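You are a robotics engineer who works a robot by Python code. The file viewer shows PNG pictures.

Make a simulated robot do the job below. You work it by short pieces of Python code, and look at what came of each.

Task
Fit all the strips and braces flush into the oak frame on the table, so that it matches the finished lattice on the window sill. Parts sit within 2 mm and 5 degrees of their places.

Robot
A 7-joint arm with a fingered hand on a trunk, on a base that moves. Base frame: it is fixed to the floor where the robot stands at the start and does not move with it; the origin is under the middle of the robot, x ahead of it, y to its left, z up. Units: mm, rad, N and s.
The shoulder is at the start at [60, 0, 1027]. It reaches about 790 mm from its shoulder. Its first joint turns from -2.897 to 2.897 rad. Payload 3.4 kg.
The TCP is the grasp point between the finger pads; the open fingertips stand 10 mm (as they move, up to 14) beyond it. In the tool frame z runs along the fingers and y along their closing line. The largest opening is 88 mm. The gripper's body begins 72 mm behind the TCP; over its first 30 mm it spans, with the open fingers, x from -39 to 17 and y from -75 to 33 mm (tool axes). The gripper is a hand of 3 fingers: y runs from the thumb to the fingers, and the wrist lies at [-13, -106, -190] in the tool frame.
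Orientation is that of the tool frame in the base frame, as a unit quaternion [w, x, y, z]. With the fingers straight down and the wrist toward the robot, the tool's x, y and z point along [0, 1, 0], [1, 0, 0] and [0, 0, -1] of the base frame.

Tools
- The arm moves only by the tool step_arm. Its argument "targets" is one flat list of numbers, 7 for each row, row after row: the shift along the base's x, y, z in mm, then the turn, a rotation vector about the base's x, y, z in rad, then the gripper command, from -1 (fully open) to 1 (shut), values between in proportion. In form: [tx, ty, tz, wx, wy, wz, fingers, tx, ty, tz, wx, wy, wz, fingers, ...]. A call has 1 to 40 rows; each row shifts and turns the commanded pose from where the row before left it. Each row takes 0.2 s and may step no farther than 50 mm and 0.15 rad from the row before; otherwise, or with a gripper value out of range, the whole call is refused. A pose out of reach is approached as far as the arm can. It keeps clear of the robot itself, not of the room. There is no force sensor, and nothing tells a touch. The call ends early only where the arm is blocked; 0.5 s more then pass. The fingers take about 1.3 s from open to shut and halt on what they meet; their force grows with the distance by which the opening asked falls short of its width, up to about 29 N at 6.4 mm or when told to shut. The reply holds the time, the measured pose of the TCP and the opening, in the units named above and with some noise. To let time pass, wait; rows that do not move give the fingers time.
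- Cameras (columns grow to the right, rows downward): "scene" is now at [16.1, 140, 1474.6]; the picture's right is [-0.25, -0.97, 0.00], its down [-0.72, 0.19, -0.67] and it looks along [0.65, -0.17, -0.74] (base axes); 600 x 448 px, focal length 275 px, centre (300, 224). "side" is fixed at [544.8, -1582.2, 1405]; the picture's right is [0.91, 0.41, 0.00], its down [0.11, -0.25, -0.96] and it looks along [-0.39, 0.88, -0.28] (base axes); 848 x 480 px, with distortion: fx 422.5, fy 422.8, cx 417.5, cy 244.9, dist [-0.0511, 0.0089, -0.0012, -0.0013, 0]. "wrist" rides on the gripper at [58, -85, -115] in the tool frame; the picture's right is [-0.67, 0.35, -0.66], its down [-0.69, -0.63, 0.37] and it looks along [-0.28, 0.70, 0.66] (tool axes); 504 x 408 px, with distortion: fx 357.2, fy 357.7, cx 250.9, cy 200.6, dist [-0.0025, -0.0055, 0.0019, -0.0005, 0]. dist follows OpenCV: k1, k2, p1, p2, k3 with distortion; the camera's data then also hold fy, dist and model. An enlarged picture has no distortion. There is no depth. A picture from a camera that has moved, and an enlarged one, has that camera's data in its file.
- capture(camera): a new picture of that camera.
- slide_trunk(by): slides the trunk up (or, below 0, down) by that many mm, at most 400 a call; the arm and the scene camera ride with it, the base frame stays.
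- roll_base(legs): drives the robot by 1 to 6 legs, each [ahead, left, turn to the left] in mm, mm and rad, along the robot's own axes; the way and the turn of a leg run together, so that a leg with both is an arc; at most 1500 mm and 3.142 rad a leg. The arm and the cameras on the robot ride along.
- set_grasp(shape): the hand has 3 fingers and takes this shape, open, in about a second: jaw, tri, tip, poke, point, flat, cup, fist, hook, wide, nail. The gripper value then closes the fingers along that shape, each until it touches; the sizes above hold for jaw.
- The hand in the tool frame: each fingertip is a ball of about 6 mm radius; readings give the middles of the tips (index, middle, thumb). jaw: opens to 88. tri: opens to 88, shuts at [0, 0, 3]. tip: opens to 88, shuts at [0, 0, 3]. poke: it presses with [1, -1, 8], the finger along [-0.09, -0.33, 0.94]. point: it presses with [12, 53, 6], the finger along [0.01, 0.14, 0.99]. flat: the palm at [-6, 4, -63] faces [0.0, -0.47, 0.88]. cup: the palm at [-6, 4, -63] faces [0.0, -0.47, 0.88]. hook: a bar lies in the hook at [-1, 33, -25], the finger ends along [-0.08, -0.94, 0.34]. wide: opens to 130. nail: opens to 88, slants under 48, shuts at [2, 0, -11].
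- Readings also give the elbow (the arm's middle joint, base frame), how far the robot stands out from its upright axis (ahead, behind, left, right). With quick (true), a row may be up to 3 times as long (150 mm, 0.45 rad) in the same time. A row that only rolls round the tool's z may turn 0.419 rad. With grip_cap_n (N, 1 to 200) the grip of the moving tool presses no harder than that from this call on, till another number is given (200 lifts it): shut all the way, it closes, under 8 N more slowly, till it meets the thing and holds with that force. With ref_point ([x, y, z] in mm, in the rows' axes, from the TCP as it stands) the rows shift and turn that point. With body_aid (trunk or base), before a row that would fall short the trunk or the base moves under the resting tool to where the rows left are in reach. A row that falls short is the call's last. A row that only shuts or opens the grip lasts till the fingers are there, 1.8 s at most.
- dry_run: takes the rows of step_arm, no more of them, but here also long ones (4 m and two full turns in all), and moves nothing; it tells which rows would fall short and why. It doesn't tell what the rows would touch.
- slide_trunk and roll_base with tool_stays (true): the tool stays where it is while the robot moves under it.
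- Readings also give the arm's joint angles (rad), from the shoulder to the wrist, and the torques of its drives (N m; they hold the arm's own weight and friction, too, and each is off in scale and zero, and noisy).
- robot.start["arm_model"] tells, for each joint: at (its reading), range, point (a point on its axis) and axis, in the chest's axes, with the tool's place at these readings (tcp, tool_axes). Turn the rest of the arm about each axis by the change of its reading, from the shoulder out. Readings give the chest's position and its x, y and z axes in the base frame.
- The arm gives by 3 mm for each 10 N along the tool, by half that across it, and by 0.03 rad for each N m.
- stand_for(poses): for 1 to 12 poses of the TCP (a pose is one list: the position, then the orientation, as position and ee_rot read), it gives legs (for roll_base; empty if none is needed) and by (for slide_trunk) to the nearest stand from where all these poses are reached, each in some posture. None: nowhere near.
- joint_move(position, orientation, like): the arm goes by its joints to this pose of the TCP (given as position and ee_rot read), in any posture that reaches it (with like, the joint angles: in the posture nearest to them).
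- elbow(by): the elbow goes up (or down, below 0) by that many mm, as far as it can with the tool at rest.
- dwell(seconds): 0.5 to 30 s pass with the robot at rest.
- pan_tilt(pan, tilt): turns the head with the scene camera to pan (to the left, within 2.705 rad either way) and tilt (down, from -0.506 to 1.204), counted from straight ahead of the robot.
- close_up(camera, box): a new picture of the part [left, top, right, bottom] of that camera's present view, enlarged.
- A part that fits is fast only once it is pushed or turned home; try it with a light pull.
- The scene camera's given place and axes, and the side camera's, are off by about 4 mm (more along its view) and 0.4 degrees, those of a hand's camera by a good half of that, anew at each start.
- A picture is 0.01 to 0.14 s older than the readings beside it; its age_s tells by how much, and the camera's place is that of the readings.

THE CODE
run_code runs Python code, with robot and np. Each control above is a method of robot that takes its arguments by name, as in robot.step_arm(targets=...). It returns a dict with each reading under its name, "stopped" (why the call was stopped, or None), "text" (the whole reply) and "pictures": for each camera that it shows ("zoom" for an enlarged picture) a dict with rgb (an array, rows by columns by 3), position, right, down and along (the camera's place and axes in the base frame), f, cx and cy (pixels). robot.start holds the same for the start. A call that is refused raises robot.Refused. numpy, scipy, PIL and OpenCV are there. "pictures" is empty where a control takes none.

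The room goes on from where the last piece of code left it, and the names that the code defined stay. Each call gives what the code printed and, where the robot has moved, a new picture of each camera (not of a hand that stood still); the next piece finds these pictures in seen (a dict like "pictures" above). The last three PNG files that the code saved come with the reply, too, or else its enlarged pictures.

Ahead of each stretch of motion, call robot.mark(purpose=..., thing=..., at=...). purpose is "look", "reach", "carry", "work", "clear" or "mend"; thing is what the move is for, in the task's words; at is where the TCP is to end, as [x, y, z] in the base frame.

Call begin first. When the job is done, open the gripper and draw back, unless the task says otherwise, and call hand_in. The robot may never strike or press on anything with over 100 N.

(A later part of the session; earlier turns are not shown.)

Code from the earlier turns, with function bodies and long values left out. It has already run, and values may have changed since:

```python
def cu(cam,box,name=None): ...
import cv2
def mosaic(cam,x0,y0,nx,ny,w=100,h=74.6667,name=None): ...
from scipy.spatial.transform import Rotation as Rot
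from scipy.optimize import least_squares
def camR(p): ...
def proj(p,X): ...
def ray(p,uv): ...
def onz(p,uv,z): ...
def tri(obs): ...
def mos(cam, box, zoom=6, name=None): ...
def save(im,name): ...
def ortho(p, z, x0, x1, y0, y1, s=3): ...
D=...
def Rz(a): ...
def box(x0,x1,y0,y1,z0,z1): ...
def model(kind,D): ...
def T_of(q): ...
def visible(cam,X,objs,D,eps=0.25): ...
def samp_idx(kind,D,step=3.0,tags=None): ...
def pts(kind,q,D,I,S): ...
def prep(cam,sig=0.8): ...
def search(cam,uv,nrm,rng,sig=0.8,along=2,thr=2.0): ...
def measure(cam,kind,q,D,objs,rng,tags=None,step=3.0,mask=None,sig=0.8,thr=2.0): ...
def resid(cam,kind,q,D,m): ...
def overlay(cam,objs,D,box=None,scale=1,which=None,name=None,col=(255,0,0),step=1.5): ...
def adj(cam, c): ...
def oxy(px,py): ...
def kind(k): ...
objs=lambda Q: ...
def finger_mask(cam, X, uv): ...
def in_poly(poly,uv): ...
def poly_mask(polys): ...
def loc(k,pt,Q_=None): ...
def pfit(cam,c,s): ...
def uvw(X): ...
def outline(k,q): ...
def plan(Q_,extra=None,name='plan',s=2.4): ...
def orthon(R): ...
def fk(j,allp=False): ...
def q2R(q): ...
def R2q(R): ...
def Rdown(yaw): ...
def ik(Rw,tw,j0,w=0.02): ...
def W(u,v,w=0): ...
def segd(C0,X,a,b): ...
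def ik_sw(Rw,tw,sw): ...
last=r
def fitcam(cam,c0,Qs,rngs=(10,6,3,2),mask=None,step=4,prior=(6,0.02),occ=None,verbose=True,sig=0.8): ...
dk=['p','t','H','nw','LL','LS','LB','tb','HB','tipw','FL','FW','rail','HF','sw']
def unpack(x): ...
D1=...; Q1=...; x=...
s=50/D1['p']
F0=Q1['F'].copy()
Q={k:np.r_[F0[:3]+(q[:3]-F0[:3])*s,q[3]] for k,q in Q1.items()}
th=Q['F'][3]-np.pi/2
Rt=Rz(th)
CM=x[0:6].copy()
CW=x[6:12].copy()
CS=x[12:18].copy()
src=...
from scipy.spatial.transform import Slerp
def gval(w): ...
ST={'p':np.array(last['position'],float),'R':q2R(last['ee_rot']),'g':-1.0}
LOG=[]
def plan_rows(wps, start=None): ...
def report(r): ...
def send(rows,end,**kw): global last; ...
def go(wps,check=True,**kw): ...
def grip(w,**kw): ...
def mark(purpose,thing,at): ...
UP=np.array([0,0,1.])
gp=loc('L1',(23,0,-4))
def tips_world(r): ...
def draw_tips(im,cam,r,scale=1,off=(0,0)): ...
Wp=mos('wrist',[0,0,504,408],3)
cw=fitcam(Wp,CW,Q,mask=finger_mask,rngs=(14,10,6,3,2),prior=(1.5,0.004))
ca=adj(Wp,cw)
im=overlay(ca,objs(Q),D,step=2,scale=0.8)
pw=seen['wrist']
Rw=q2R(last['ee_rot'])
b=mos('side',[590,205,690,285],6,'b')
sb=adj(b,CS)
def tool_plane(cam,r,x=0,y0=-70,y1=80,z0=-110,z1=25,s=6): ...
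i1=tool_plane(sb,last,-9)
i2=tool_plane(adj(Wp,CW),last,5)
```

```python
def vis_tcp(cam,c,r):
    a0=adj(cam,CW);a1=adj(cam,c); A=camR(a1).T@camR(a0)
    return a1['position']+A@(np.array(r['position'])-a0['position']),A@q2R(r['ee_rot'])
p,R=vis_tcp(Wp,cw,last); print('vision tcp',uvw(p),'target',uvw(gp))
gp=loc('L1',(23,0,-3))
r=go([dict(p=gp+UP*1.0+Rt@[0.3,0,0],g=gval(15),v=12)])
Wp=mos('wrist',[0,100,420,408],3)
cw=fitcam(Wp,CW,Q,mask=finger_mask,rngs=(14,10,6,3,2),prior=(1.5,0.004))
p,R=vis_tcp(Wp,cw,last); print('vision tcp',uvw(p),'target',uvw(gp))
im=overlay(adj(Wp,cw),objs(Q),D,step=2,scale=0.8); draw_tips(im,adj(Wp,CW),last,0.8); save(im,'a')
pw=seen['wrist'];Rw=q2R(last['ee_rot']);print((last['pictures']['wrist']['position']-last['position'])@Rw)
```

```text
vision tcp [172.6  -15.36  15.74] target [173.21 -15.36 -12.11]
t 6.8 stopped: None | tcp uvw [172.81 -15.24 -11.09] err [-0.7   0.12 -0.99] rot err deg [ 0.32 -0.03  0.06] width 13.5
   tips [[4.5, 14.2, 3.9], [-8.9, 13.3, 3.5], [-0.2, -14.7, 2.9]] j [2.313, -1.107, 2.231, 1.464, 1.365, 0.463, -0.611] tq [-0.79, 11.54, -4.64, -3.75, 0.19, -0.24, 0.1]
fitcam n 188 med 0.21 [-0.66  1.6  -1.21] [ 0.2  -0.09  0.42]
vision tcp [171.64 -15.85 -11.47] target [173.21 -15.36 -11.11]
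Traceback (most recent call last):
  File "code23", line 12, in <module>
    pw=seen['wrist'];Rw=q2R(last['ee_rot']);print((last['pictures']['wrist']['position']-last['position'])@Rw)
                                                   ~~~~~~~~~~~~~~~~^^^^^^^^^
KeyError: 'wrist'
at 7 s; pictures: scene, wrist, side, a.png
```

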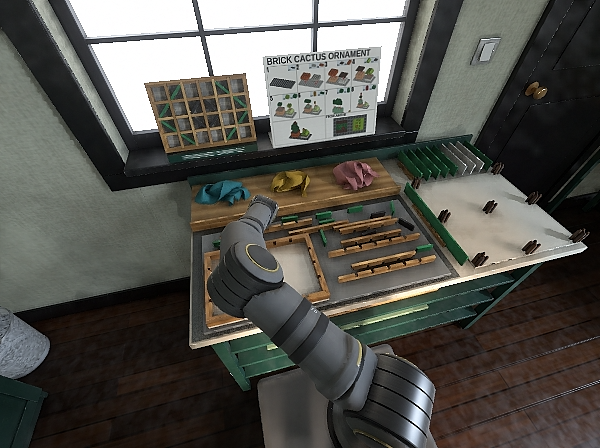

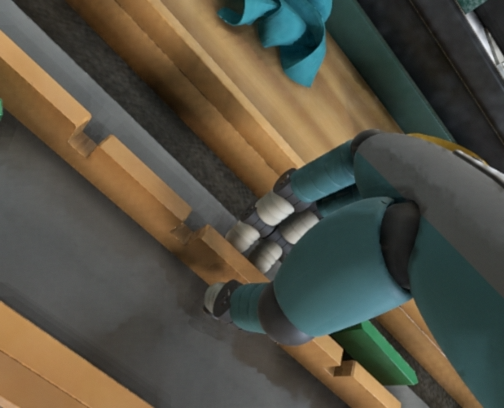

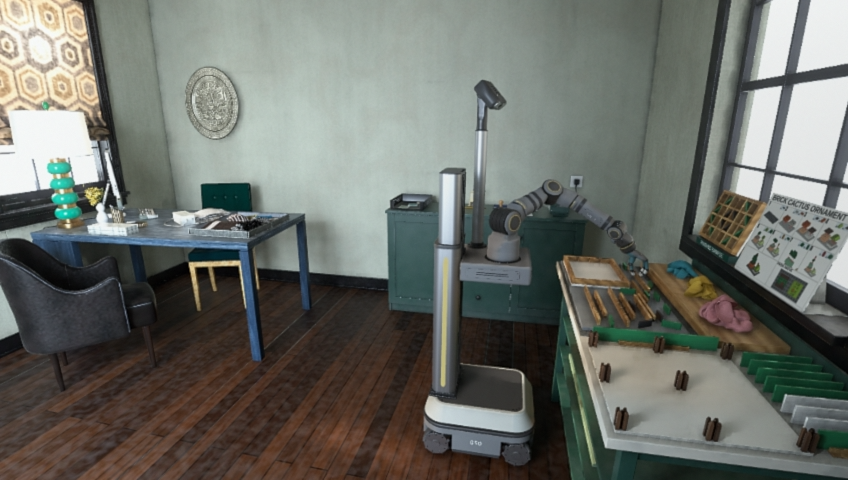

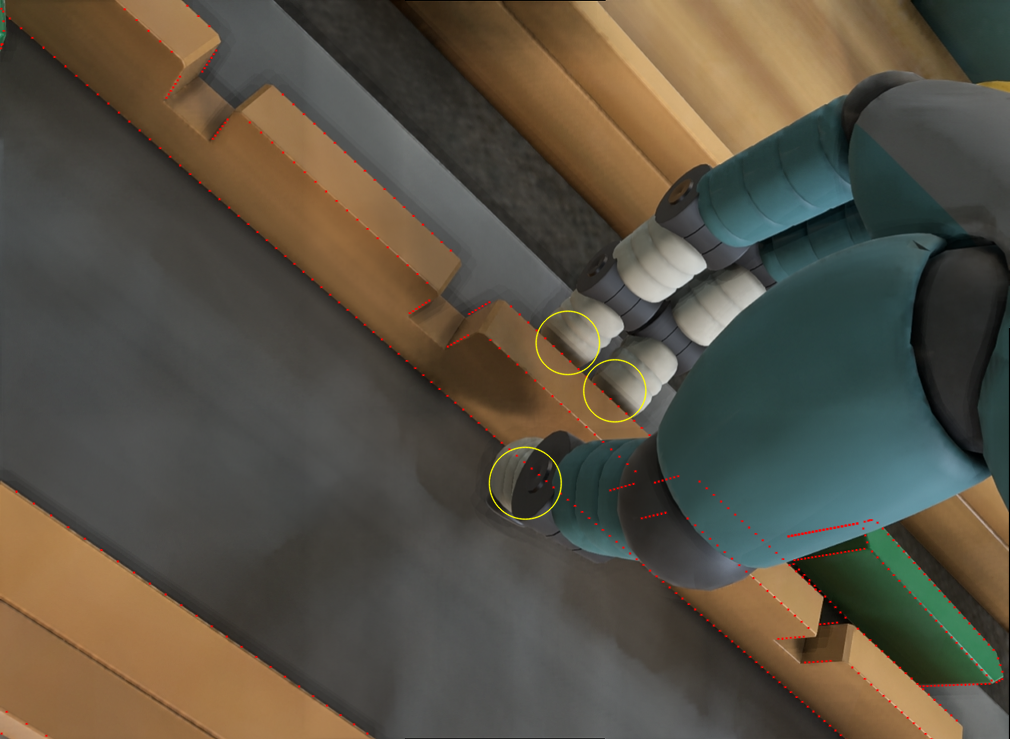

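```python
d=Rt@[1.7,0,0]
r=send([[*d,0,0,0,gval(13)],[0,0,0,0,0,0,1.0]],dict(p=ST['p']+d,g=1.0),grip_cap_n=15)
Wp=mos('wrist',[0,100,420,408],3)
im=overlay(adj(Wp,cw),objs(Q),D,step=2,scale=0.8); draw_tips(im,adj(Wp,CW),last,0.8); save(im,'a')
b=mos('side',[590,205,690,285],6)
save(tool_plane(adj(b,CS),last,-9,z0=-80),'b')
```

```text
t 9.3 stopped: None | tcp uvw [174.42 -16.38 -10.39] err [-0.79 -1.02 -0.29] rot err deg [ 0.32 -0.03 -0.02] width 3.4
   tips [[4.9, 7.1, 3.4], [-8.7, 7.1, 3.5], [0.1, -7.8, 2.2]] j [2.318, -1.112, 2.231, 1.454, 1.363, 0.464, -0.606] tq [-0.97, 12.44, -4.97, -3.18, 0.1, -0.26, 0.08]
at 9 s; pictures: scene, wrist, side, a.png, b.png
```

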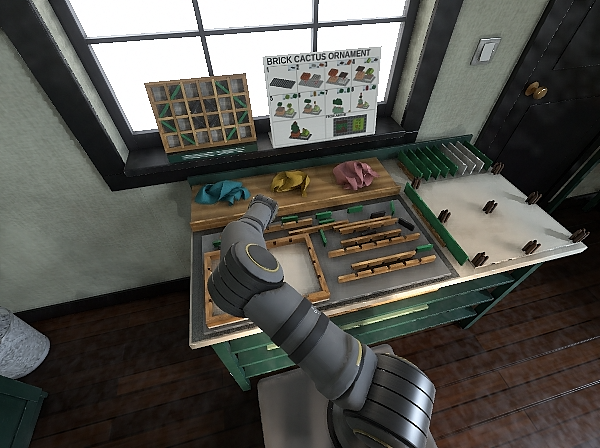

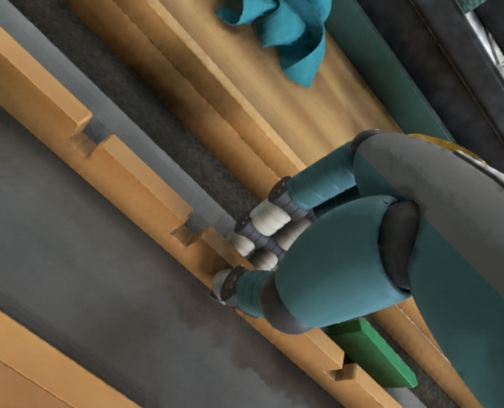

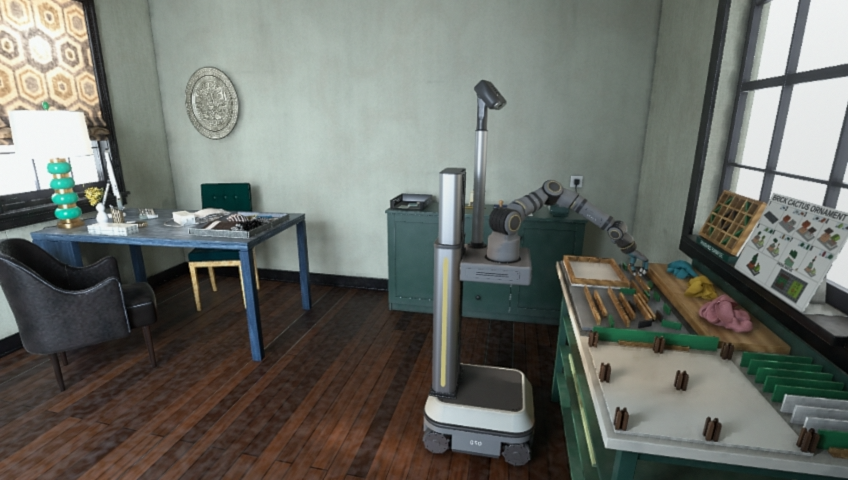

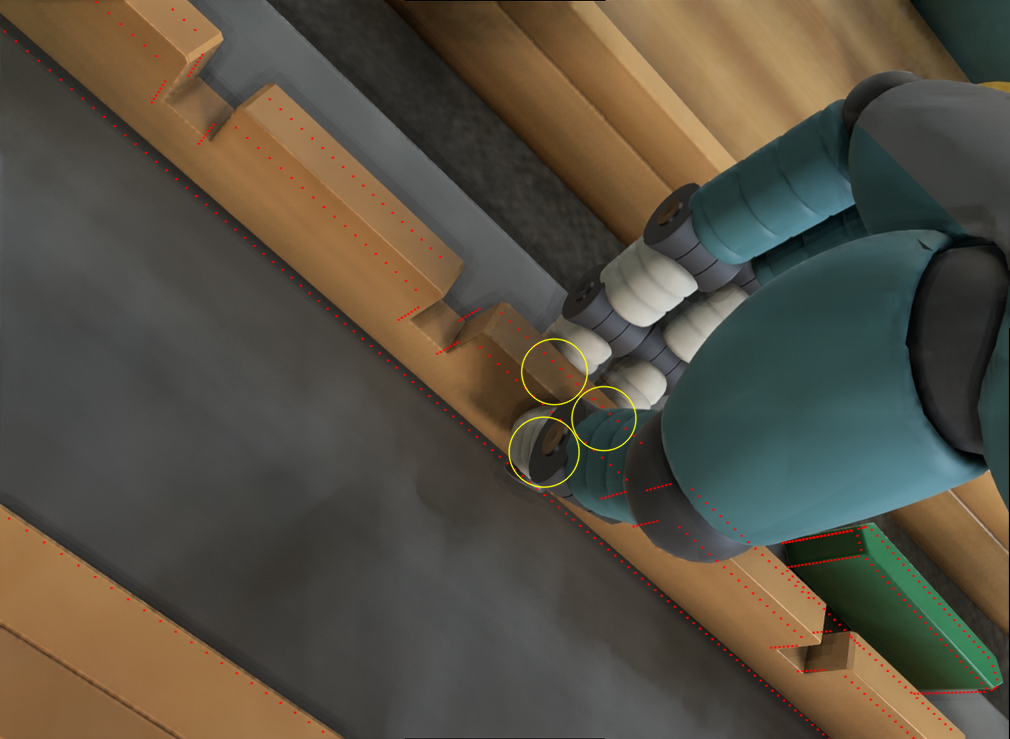

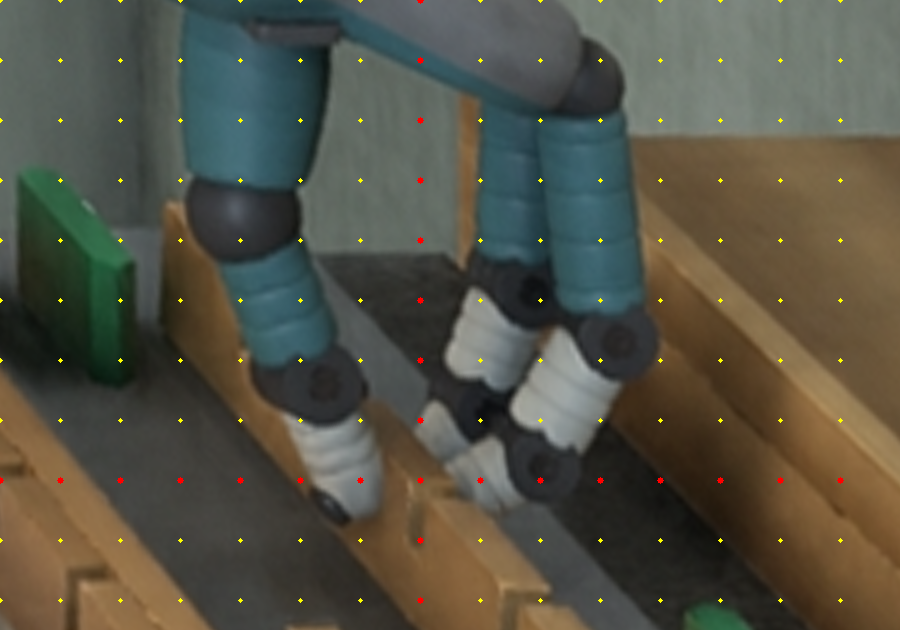

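```python
pick=ST['p'].copy(); off=pick-Q['L1'][:3]
tgt=W(50,0,0)+off
mark('carry','long strip',tgt)
r=go([dict(p=pick+UP*58,v=22,r=22),dict(p=tgt+UP*50,v=35,r=20),dict(p=tgt+UP*27,v=15)])
def look(wbox=[0,60,504,408],wz=3,sbox=[195,215,345,330],side=True):
    V={'W':mos('wrist',wbox,wz),'M':mos('scene',sbox,6)}
    if side: V['S']=mos('side',[545,230,686,310],6)
    return V
V=look()
save(V['M']['rgb'],'a');save(V['S']['rgb'],'b')
```

```text
t 11.7 stopped: None | tcp uvw [50.61 21.94 24.41] err [-1.36 -1.06 -0.59] rot err deg [ 0.32 -0.03  0.06] width 3.3
   tips [[6.3, 6.9, 3.4], [-8.7, 7.1, 3.5], [1.1, -7.3, 2.3]] j [1.871, -0.757, 2.129, 2.012, 1.377, 0.279, -0.675] tq [-0.23, 7.95, -3.63, -4.17, 0.18, -0.29, 0.05]
at 12 s; pictures: scene, wrist, side, a.png, b.png
```

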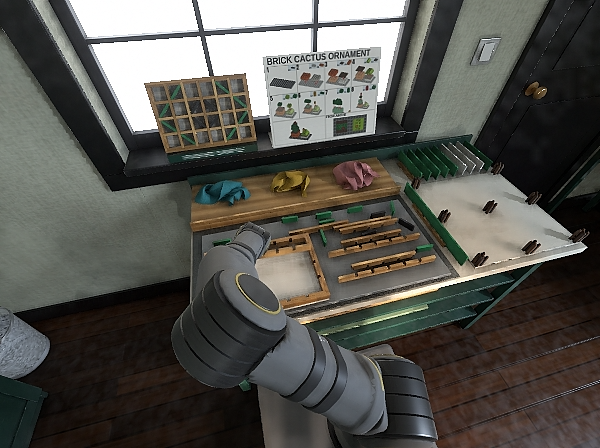

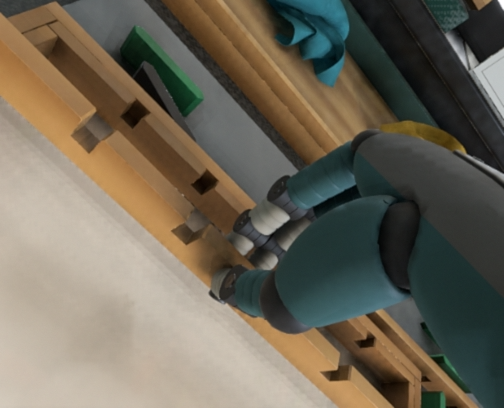

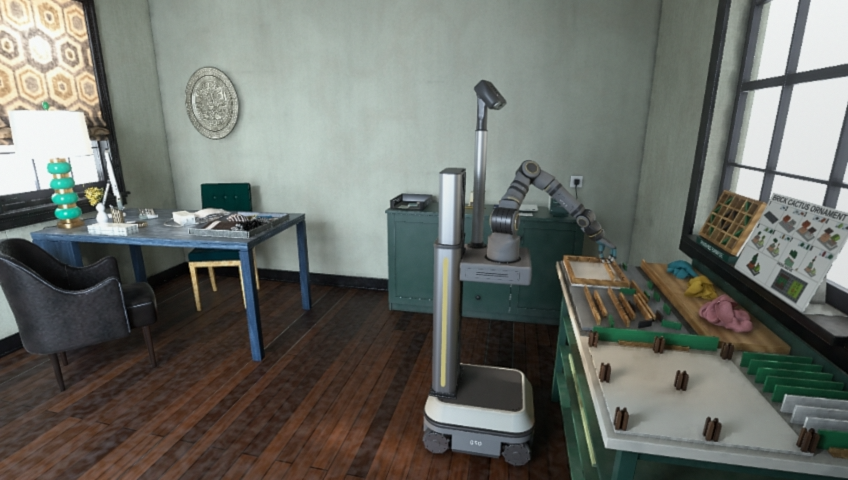

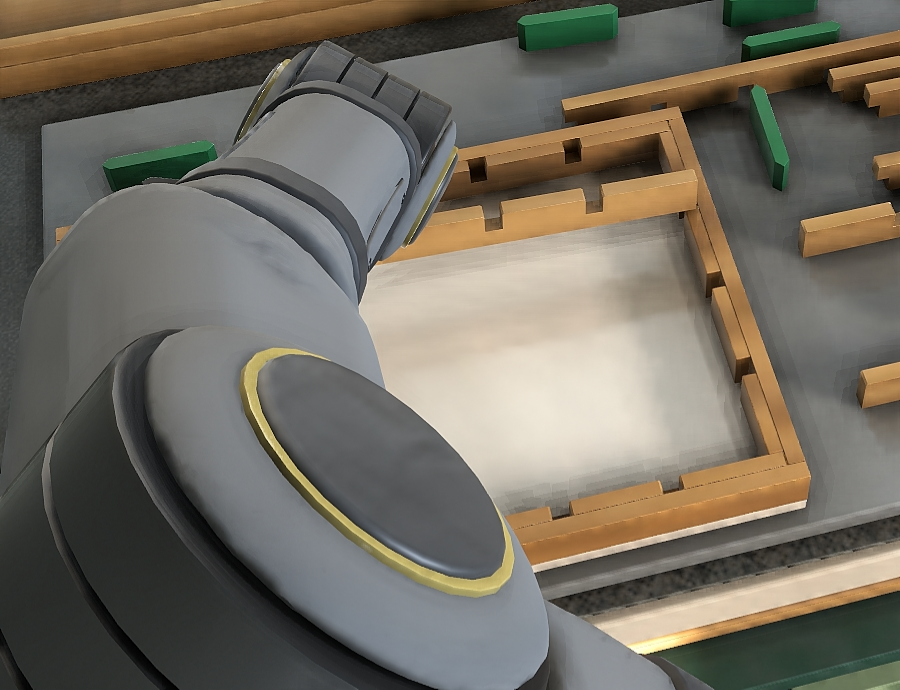

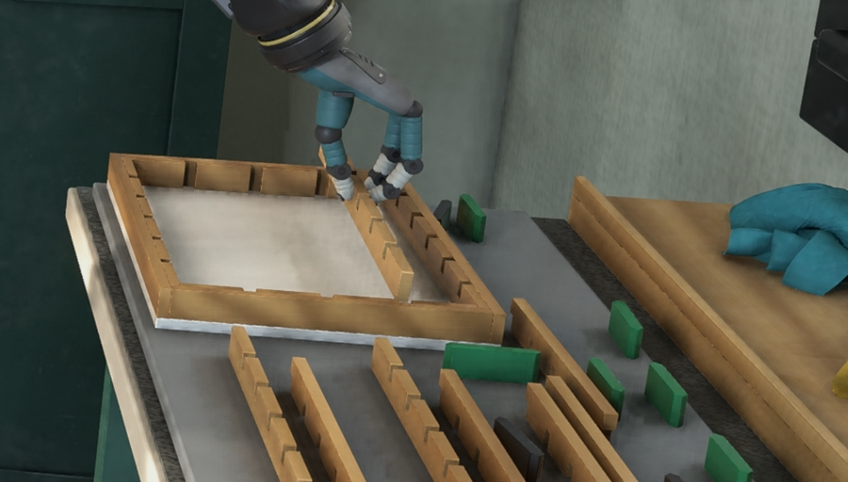

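```python
src=r'''
def capsules(r,arm=True):
    R=q2R(r['ee_rot']);p=np.array(r['position']);T=np.array(r['fingertips']);Cp=[]
    for i,xm in((0,12),(1,-12)):
        t=T[i]; y=t[1]
        dip=t+[0.12*(xm-t[0]),np.interp(y,[7,19,50],[12,11.5,4]),np.interp(y,[7,19,50],[-7.5,-9.3,-14])]
        pip=np.array([0.5*(xm+t[0]),np.interp(y,[7,19,50],[31,38.5,52]),np.interp(y,[7,19,50],[-24,-28,-35])]); mcp=np.array([xm,27,-67.])
        Cp+=[(t,dip,7.5),(dip,pip,9.5),(pip,mcp,10)]
    t=T[2]; ip=np.array([2,np.interp(-t[1],[7,20,50],[-17,-28,-48]),-17.]); mp=np.array([6,np.interp(-t[1],[7,20,50],[-30,-37,-46]),-45.])
    Cp+=[(t,ip,8.5),(ip,mp,9.5),(mp,np.array([10,-30,-72.]),15),(np.array([10,20,-70.]),np.array([8,-35,-100.]),16),(np.array([-12,20,-70.]),np.array([-15,-35,-100.]),16)]
    if arm: Cp+=[(np.array([-8,-45,-108.]),np.array([-13,-106,-190.]),44),(np.array([58,-85,-115.]),np.array([30,-90,-140.]),25)]
    Cp=[(R@a+p,R@b+p,rad) for a,b,rad in Cp]
    if arm:
        _,_,P=fk(np.array(r['joint angles']),True); Rc=orthon(np.array(r['chest axes']).T); P=P@Rc.T+np.array(r['chest position'])
        Cp+=[(P[0],P[1],75),(P[1],P[3],52),(P[3],P[3]+[0,0,.1],66),(P[3],P[4],50),(P[4],P[5],42),(P[5],P[5]+[0,0,.1],54)]
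    return Cp
def caps_mask(Cp):
    def f(cam,X,uv):
        C0=np.asarray(cam['position'],float); d=X-C0; L=np.linalg.norm(d,axis=1); d=d/L[:,None]; ok=np.ones(len(X),bool)
        for a,b,rad in Cp:
            n=max(2,int(np.linalg.norm(b-a)/(rad*0.4))+1); P=a+(b-a)*np.linspace(0,1,n)[:,None]-C0
            s=np.clip(d@P.T,0,L[:,None]); dist=np.linalg.norm(P[None]-s[...,None]*d[:,None],axis=-1)
            ok&=dist.min(1)>rad
        return ok
    return f
CC={'W':CW.copy(),'M':CM.copy(),'S':CS.copy()}
def vmask(c,r): return caps_mask(capsules(r,arm=(c!='W')))
def q6(q): return np.r_[q,np.zeros(6-len(q))]
def fit_part(V,C,k,q0,r,rngs=(16,10,6,4,3),prior=(3,3,3,.03,.1,.05),verbose=True,use=None):
    q0=q6(q0);q=q0.copy();kd=kind(k);use=use or list(V)
    ca={c:adj(V[c],C[c]) for c in use}; mk={c:vmask(c,r) for c in use}
    for rng in rngs:
        ob=objs({**Q,k:q}); ms={}
        for c in use:
            rg={'W':rng,'M':max(2,rng*0.45),'S':max(1.5,rng*0.22)}[c]
            m=measure(ca[c],kd,q,D,ob,rg,mask=mk[c],step=2 if kd=='B' else 2.5,sig=1.0 if c=='W' else 0.8,thr=1.2)
            if m: ms[c]=m
        def fun(x):
            rr=np.concatenate([resid(ca[c],kd,x,D,m)*{'W':0.7,'M':1.3,'S':1.0}[c] for c,m in ms.items()]); fs=max(0.6,rng/5)
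            return np.r_[np.sign(rr)*fs*np.sqrt(np.log1p((rr/fs)**2)),(x-q0)/np.array(prior)*0.7]
        q=least_squares(fun,q,x_scale=[1,1,1,.01,.03,.01]).x
    if verbose: print('part',k,{c:(len(m['I']),round(float(np.median(abs(resid(ca[c],kd,q,D,m)))),2)) for c,m in ms.items()})
    return q
def fit_views(V,r,held=None,qh=None,rngs=(14,9,5,3,2)):
    C={}; Qs={k:q for k,q in Q.items() if k!=held}; occ=dict(Qs)
    if held: occ[held]=qh
    for c in V:
        prep(V[c],1.0); prep(V[c],0.8)
        C[c]=fitcam(V[c],CC[c],Qs,mask=vmask(c,r),occ=occ,rngs=rngs if c=='W' else (4,3,2),prior=(1.5,0.005) if c=='W' else (0.5,0.001),step=3 if c=='W' else 4)
    return C
def describe(k,q,goal=None):
    R,t=T_of(q); kd=kind(k); L={'L':D['LL'],'S':D['LS'],'B':D['LB']}[kd]/2; H=D['HB'] if kd=='B' else D['H']
    print(k,'top centre',uvw(t),'yaw,roll,pitch deg',np.degrees([q[3]-Q['F'][3],*q6(q)[4:]]).round(2),'bottom ends',uvw(R@[L,0,-H]+t),uvw(R@[-L,0,-H]+t))
def show(V,C,k,q,r,name='a',cams='WM',wid=900):
    ims=[]
    for c in cams:
        if c not in V: continue
        ca=adj(V[c],C[c]); ob=objs({**Q,k:q}); mk=vmask(c,r); kd=kind(k)
        I,S=samp_idx(kd,D,2); X,_=pts(kd,q,D,I,S); uv=proj(ca,X); h,w=ca['rgb'].shape[:2]
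        v=visible(ca,X,ob,D)&mk(ca,X,uv)&(uv[:,0]>0)&(uv[:,1]>0)&(uv[:,0]<w)&(uv[:,1]<h)
        if not v.any(): continue
        pad={'W':140,'M':70,'S':45}[c]; lo=(uv[v].min(0)-pad).clip(0).astype(int); hi=np.minimum(uv[v].max(0)+pad,[w,h]).astype(int)
        sc=min(wid/(hi[0]-lo[0]),750/(hi[1]-lo[1]),4)
        im=cv2.resize(ca['rgb'][lo[1]:hi[1],lo[0]:hi[0]],None,fx=sc,fy=sc,interpolation=cv2.INTER_CUBIC if sc>1 else cv2.INTER_AREA).copy()
        for kk,qq in {**Q,k:q}.items():
            I,S=samp_idx(kind(kk),D,3 if c!='S' else 8); X,_=pts(kind(kk),qq,D,I,S); uv=proj(ca,X)
            v=(uv>lo).all(1)&(uv<hi).all(1)&((X-ca['position'])@camR(ca)[2]>10)
            if not v.any(): continue
            X=X[v];uv=uv[v]; v=visible(ca,X,ob,D)&mk(ca,X,uv)
            for u in (uv[v]-lo+.5)*sc-.5: cv2.circle(im,(int(round(u[0]*16)),int(round(u[1]*16))),10,(255,0,0) if kk==k else (0,80,255),-1,cv2.LINE_AA,4)
        ims.append(im)
    H=max(i.shape[0] for i in ims); save(np.hstack([np.pad(i,((0,H-i.shape[0]),(0,4),(0,0))) for i in ims]),name)
'''
open('lib6.py','w').write(src); exec(src)
q0=np.r_[W(49.5,-0.5,26.5),Q['F'][3],0,0]
C=fit_views(V,last,'L1',q0)
q=fit_part(V,C,'L1',q0,last,rngs=(24,16,10,6,4,3)); describe('L1',q); show(V,C,'L1',q,last)
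```

```text
fitcam n 430 med 0.35 [-0.88 -0.03 -1.08] [-0.14 -0.02  0.13]
fitcam n 920 med 0.12 [ 0.81 -2.87  2.31] [ 0.07 -0.19  0.13]
fitcam n 2306 med 0.15 [0.75 1.81 3.85] [ 0.1   0.02 -0.08]
part L1 {'W': (199, 0.31), 'M': (168, 0.08), 'S': (280, 0.24)}
L1 top centre [49.76  0.06 27.07] yaw,roll,pitch deg [-0.56  2.81 -2.02] bottom ends [ 50.19 153.14  10.97] [  47.24 -151.49    0.22]
at 12 s; pictures: a.png
```

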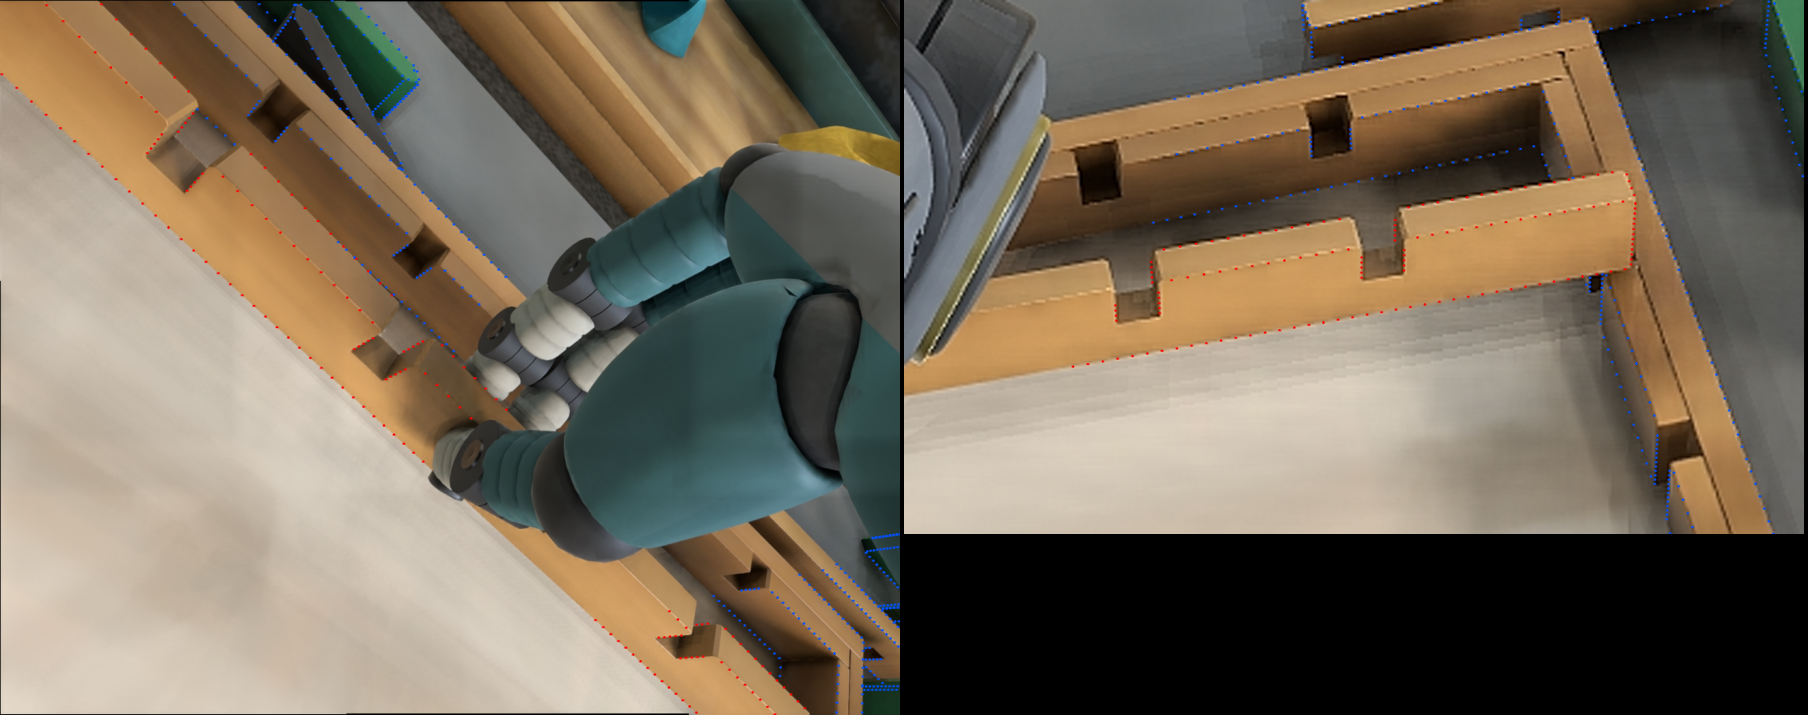

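```python
def corr(q,qd):
    R1,t1=T_of(q6(q));R2,t2=T_of(q6(qd)); A=R2@R1.T
    return dict(p=t2+A@(ST['p']-t1),R=A@ST['R'])
def survey(k,q0,rngs=(16,10,6,4,3),name='a',cams='WM',**kw):
    global V,C
    V=look(**kw); C=fit_views(V,last,k,q0)
    q=fit_part(V,C,k,q0,last,rngs=rngs); describe(k,q)
    if name: show(V,C,k,q,last,name,cams)
    return q
qd=np.r_[W(50,0,D['H']+3.5),Q['F'][3],0,0]
r=go([dict(**corr(q,qd),v=5)])
q=survey('L1',qd)
```

```text
t 13.4 stopped: None | tcp uvw [52.35 22.   22.61] err [ 0.23 -0.87  0.37] rot err deg [ 0.14  0.05 -0.12] width 3.3
   tips [[6.3, 6.9, 3.4], [-8.7, 7.1, 3.5], [1.1, -7.3, 2.3]] j [1.876, -0.73, 2.178, 2.037, 1.452, 0.173, -0.782] tq [-1.13, 8.04, -3.95, -4.14, -0.01, -0.16, 0.11]
fitcam n 510 med 0.35 [ 0.25 -0.45 -0.38] [-0.14 -0.04  0.  ]
fitcam n 923 med 0.13 [ 0.76 -2.78  2.36] [ 0.07 -0.19  0.13]
fitcam n 2297 med 0.15 [0.79 1.88 3.92] [ 0.1   0.02 -0.08]
part L1 {'W': (207, 0.15), 'M': (159, 0.09), 'S': (283, 0.27)}
L1 top centre [50.28 -0.47 25.87] yaw,roll,pitch deg [-0.27 -0.03 -0.44] bottom ends [ 51.02 152.1    5.52] [  49.57 -152.72    3.19]
at 13 s; pictures: scene, wrist, side, a.png
```

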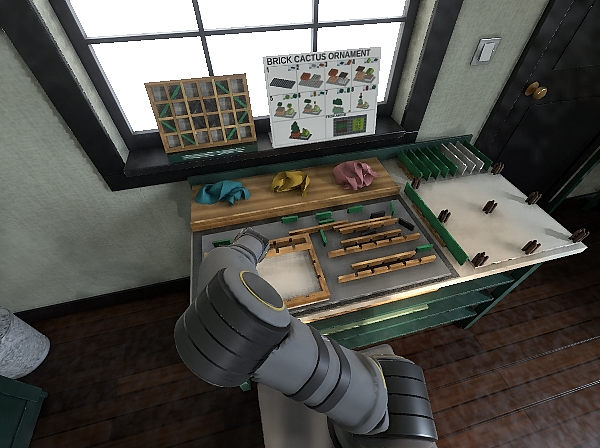

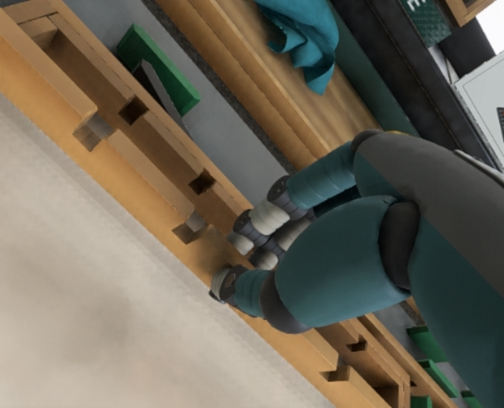

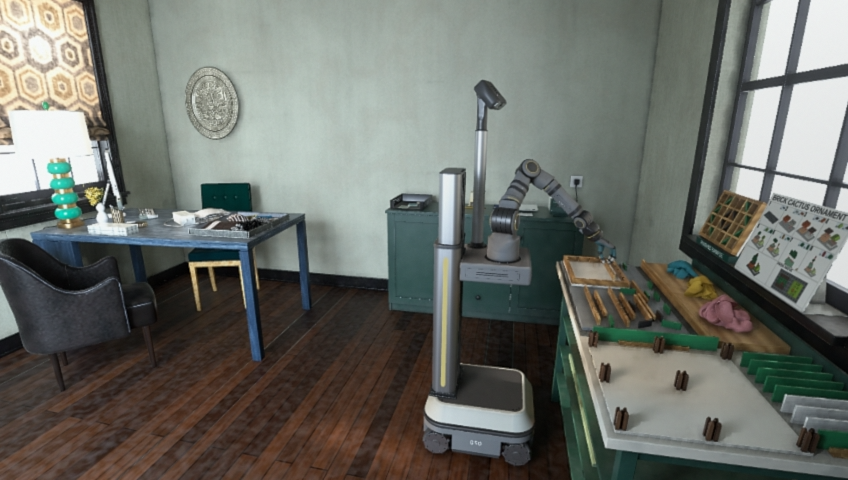

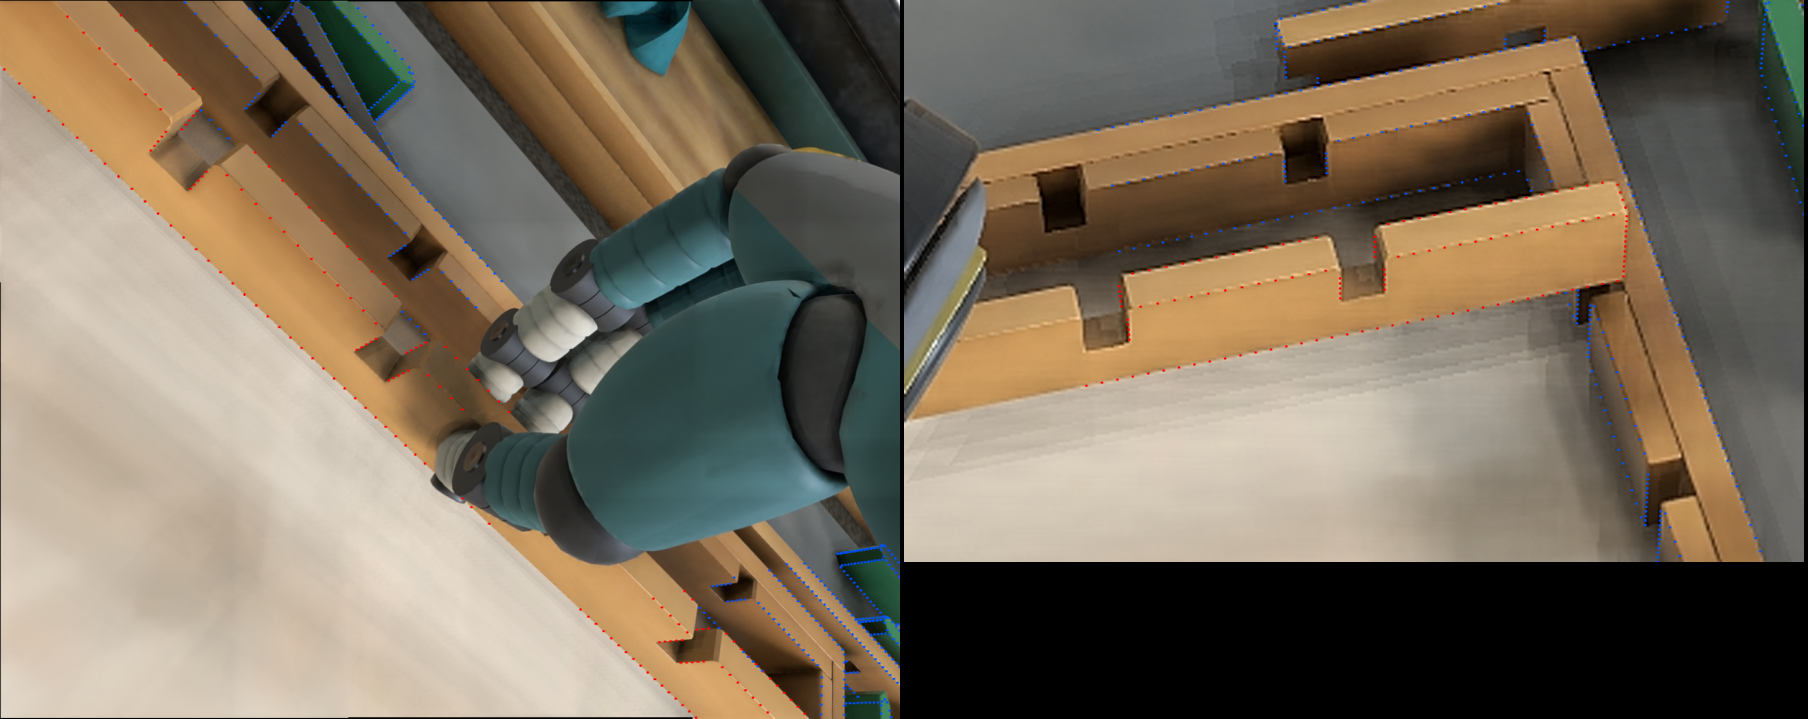

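```python
qa=np.r_[W(50,0,D['H']+2.0),Q['F'][3],0,0]; qd=np.r_[W(50,0,D['H']-5),Q['F'][3],0,0]
r=go([dict(**corr(q,qa),v=3),dict(**corr(q,qd),v=3)])
q=survey('L1',qd)
```

```text
t 14.8 stopped: None | tcp uvw [50.83 20.98 18.31] err [-0.9  -2.35  5.6 ] rot err deg [ 0.14 -0.18  0.1 ] width 3.8
   tips [[6.3, 6.9, 3.4], [-8.7, 7.1, 3.5], [1.1, -7.3, 2.3]] j [1.834, -0.806, 2.124, 2.033, 1.6, 0.227, -0.883] tq [0.18, 5.36, -1.32, -0.47, -0.27, 0.42, 0.02]
fitcam n 456 med 0.37 [-1.95 -0.11  0.28] [-0.21 -0.07  0.12]
fitcam n 1008 med 0.13 [ 0.82 -2.97  2.19] [ 0.06 -0.19  0.13]
fitcam n 2298 med 0.15 [0.74 1.86 3.89] [ 0.1   0.02 -0.08]
part L1 {'W': (125, 0.66), 'M': (161, 0.16), 'S': (273, 0.27)}
L1 top centre [49.44 -0.26 21.25] yaw,roll,pitch deg [-1.12 -0.98  0.46] bottom ends [ 52.79 151.94  -1.47] [  46.82 -152.82    0.96]
at 15 s; pictures: scene, wrist, side, a.png
```

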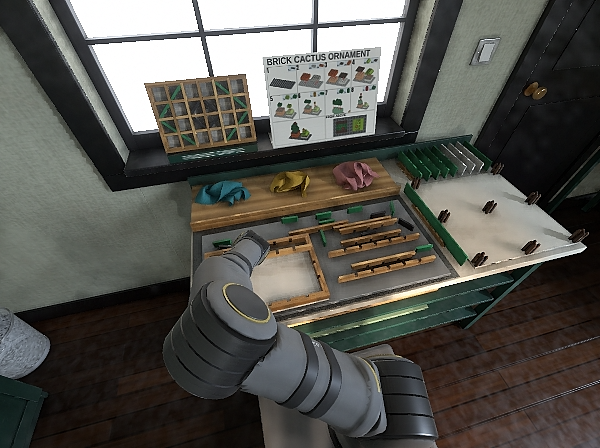

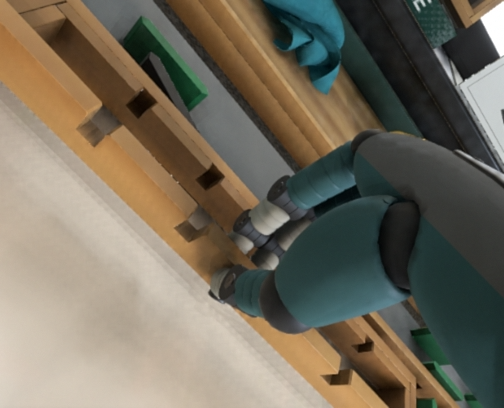

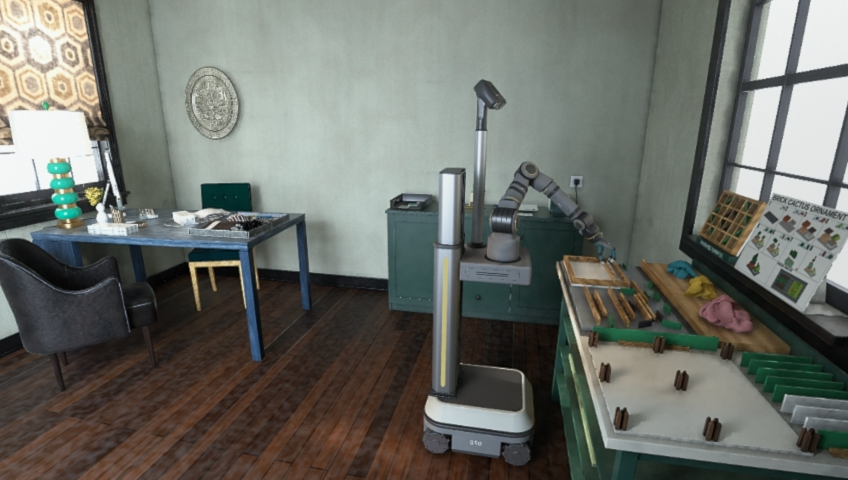

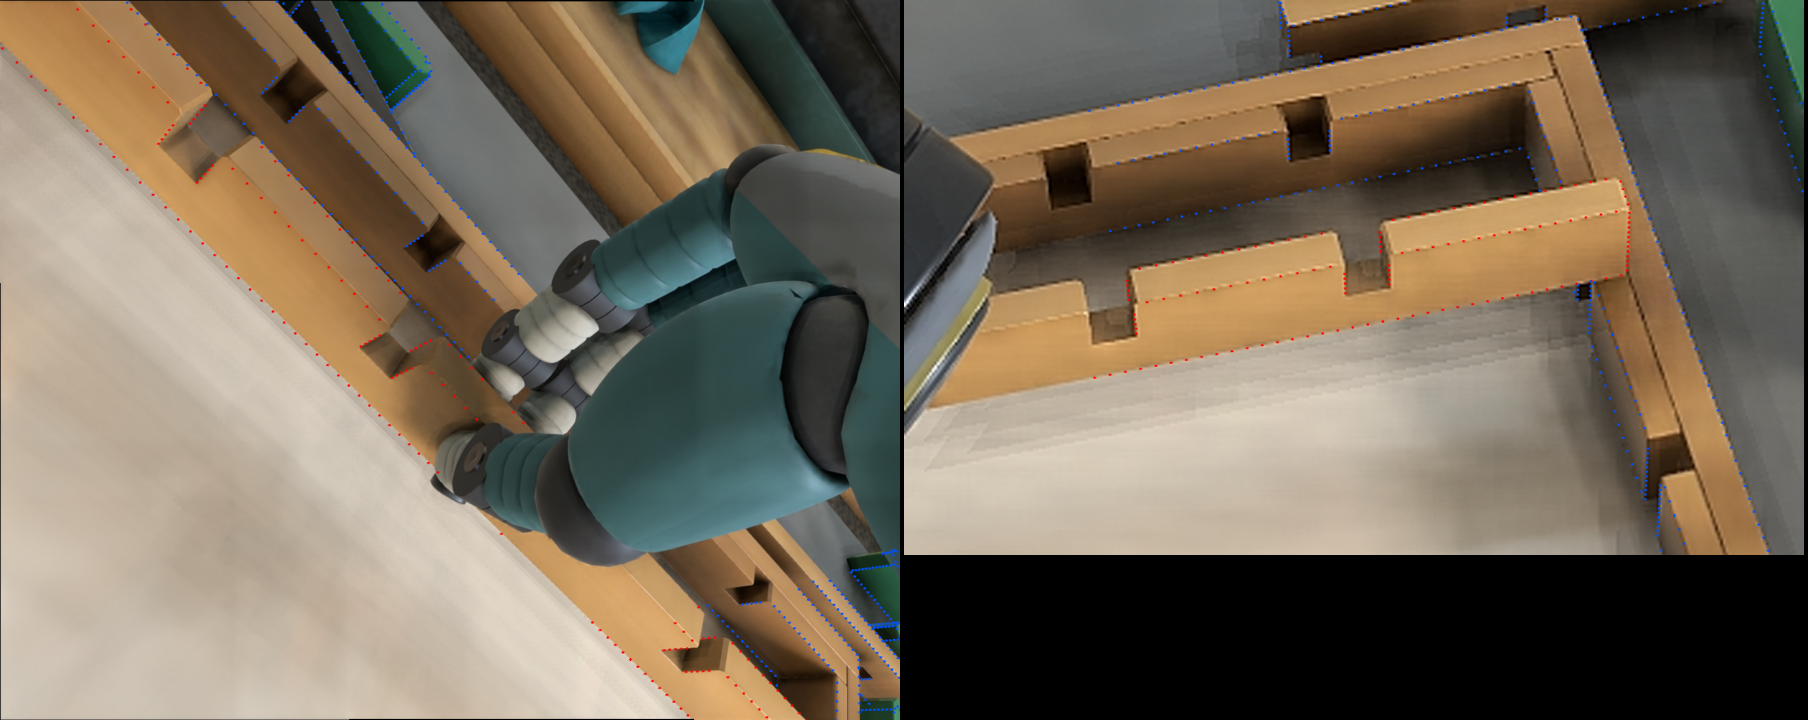

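```python
def score_part(V,C,k,q,r):
    kd=kind(k); ob=objs({**Q,k:q}); tot=0;n=0
    for c in V:
        ca=adj(V[c],C[c]); m=measure(ca,kd,q,D,ob,3 if c=='W' else 2,mask=vmask(c,r),step=2,sig=1.0 if c=='W' else 0.8,thr=1.2)
        if m: rr=resid(ca,kd,q,D,m); tot+=np.sum(np.exp(-0.5*(rr/(1.0 if c=='W' else 0.5))**2)*np.minimum(m['g'],8)/8)
    return tot
def multi(k,starts,rngs=(16,10,6,4,3)):
    best=None
    for s in starts:
        q=fit_part(V,C,k,s,last,rngs=rngs,verbose=False); sc=score_part(V,C,k,q,last); print('  score %.0f'%sc,end=' '); describe(k,q)
        if best is None or sc>best[0]: best=(sc,q)
    return best[1]
q=multi('L1',[np.r_[W(50+du,0,D['H']),Q['F'][3],np.radians(ro),0] for du in(-1,1) for ro in(-4,0,4)])
show(V,C,'L1',q,last)
```

```text
score 598 L1 top centre [49.46 -0.32 21.63] yaw,roll,pitch deg [-1.12 -0.91  0.2 ] bottom ends [ 52.78 151.99  -0.41] [  46.83 -152.78    0.64]
  score 598 L1 top centre [49.46 -0.32 21.63] yaw,roll,pitch deg [-1.12 -0.91  0.2 ] bottom ends [ 52.78 151.99  -0.41] [  46.83 -152.78    0.64]
  score 598 L1 top centre [49.46 -0.32 21.63] yaw,roll,pitch deg [-1.12 -0.91  0.2 ] bottom ends [ 52.78 151.99  -0.41] [  46.83 -152.78    0.64]
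  score 591 L1 top centre [49.48 -0.35 21.59] yaw,roll,pitch deg [-1.02 -0.95  0.07] bottom ends [ 52.55 152.01  -0.12] [  47.12 -152.77    0.28]
  score 598 L1 top centre [49.46 -0.32 21.63] yaw,roll,pitch deg [-1.12 -0.91  0.2 ] bottom ends [ 52.78 151.99  -0.41] [  46.83 -152.78    0.64]
  score 598 L1 top centre [49.46 -0.32 21.63] yaw,roll,pitch deg [-1.12 -0.91  0.2 ] bottom ends [ 52.78 151.98  -0.42] [  46.83 -152.78    0.64]
at 15 s; pictures: a.png
```

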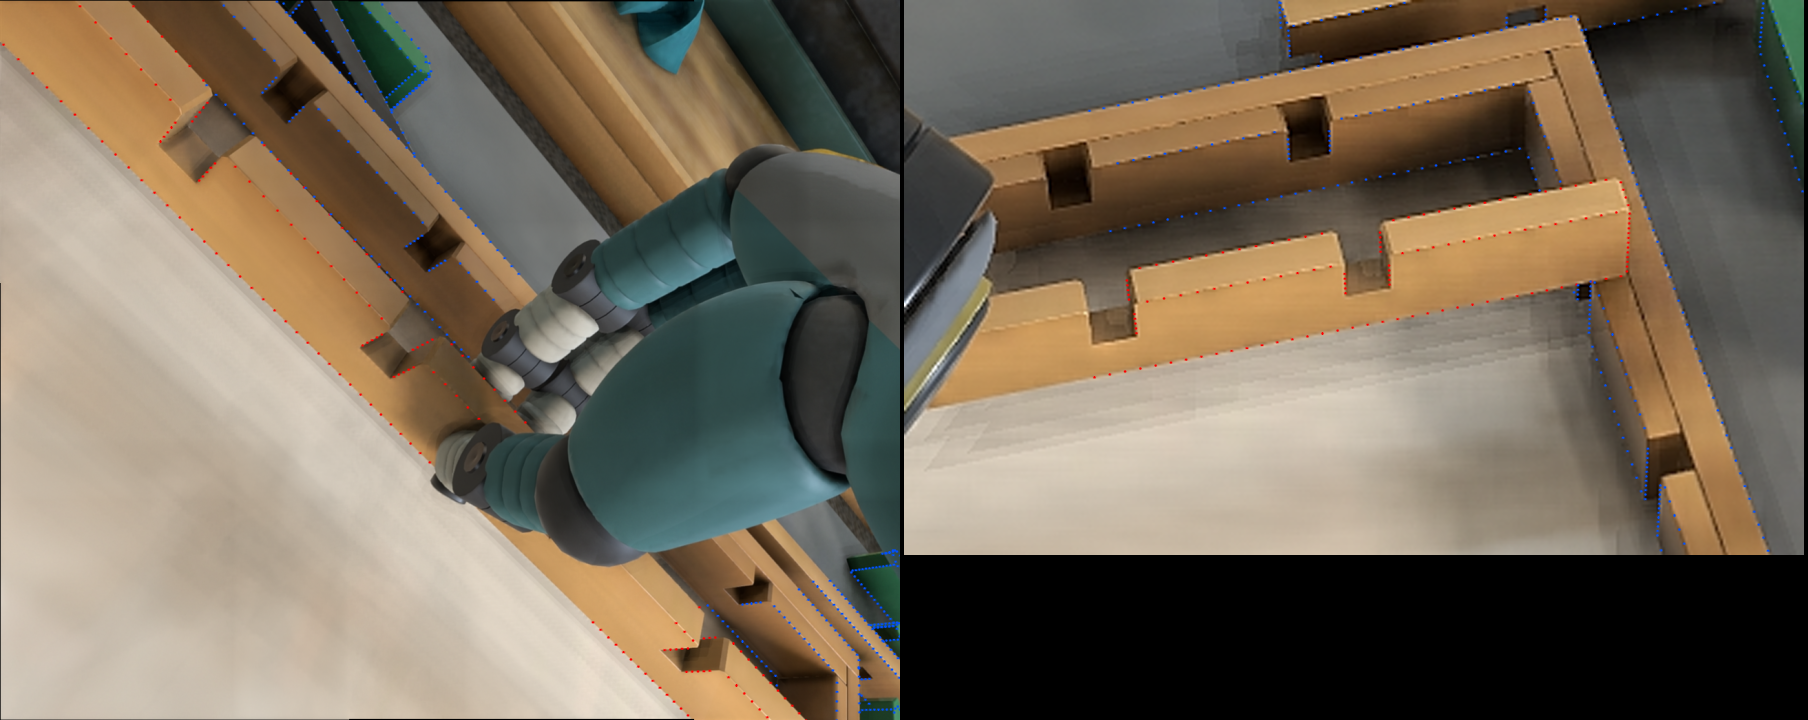

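```python
mark('mend','long strip',ST['p']+UP*9)
print(last['elbow'])
r=go([dict(p=ST['p']+UP*9,v=5)])
r=robot.elbow(by=-80); last=r; report(r); print(r['elbow'])
q=survey('L1',np.r_[W(50,0,D['H']+4),Q['F'][3],0,0],rngs=(24,16,10,6,4,3))
```

```text
[237.2, 291.0, 1195.0]
t 15.6 stopped: None | tcp uvw [50.85 21.08 21.31] err [-0.88 -2.25 -0.4 ] rot err deg [0.08 0.07 0.1 ] width 3.7
   tips [[6.3, 6.9, 3.4], [-8.9, 6.0, 2.7], [1.1, -7.3, 2.3]] j [1.819, -0.801, 2.101, 2.033, 1.536, 0.241, -0.822] tq [-1.02, 8.64, -4.3, -3.78, 0.03, -0.19, 0.13]
t 16.9 stopped: None | tcp uvw [51.22 21.92 22.01] err [-0.51 -1.4   0.3 ] rot err deg [0.08 0.07 0.1 ] width 3.7
   tips [[6.3, 6.9, 3.4], [-9.6, 5.8, 1.7], [1.1, -7.3, 2.3]] j [1.63, -1.196, 1.796, 2.035, 1.761, 0.606, -0.747] tq [-1.02, 7.95, -6.17, -1.49, 0.27, -0.18, 0.12]
[190.1, 339.5, 1115.2]
fitcam n 493 med 0.35 [-1.68 -0.77 -0.57] [-0.13 -0.07  0.06]
fitcam n 1178 med 0.13 [ 0.86 -3.01  2.27] [ 0.06 -0.2   0.13]
fitcam n 2304 med 0.15 [0.81 1.97 3.95] [ 0.1   0.02 -0.08]
part L1 {'W': (185, 0.29), 'M': (203, 0.12), 'S': (251, 0.42)}
L1 top centre [49.3  -0.34 24.7 ] yaw,roll,pitch deg [-1.95 -0.48 -0.78] bottom ends [ 54.67 152.26   5.27] [  44.31 -152.36    1.1 ]
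at 17 s; pictures: scene, wrist, side, a.png
```

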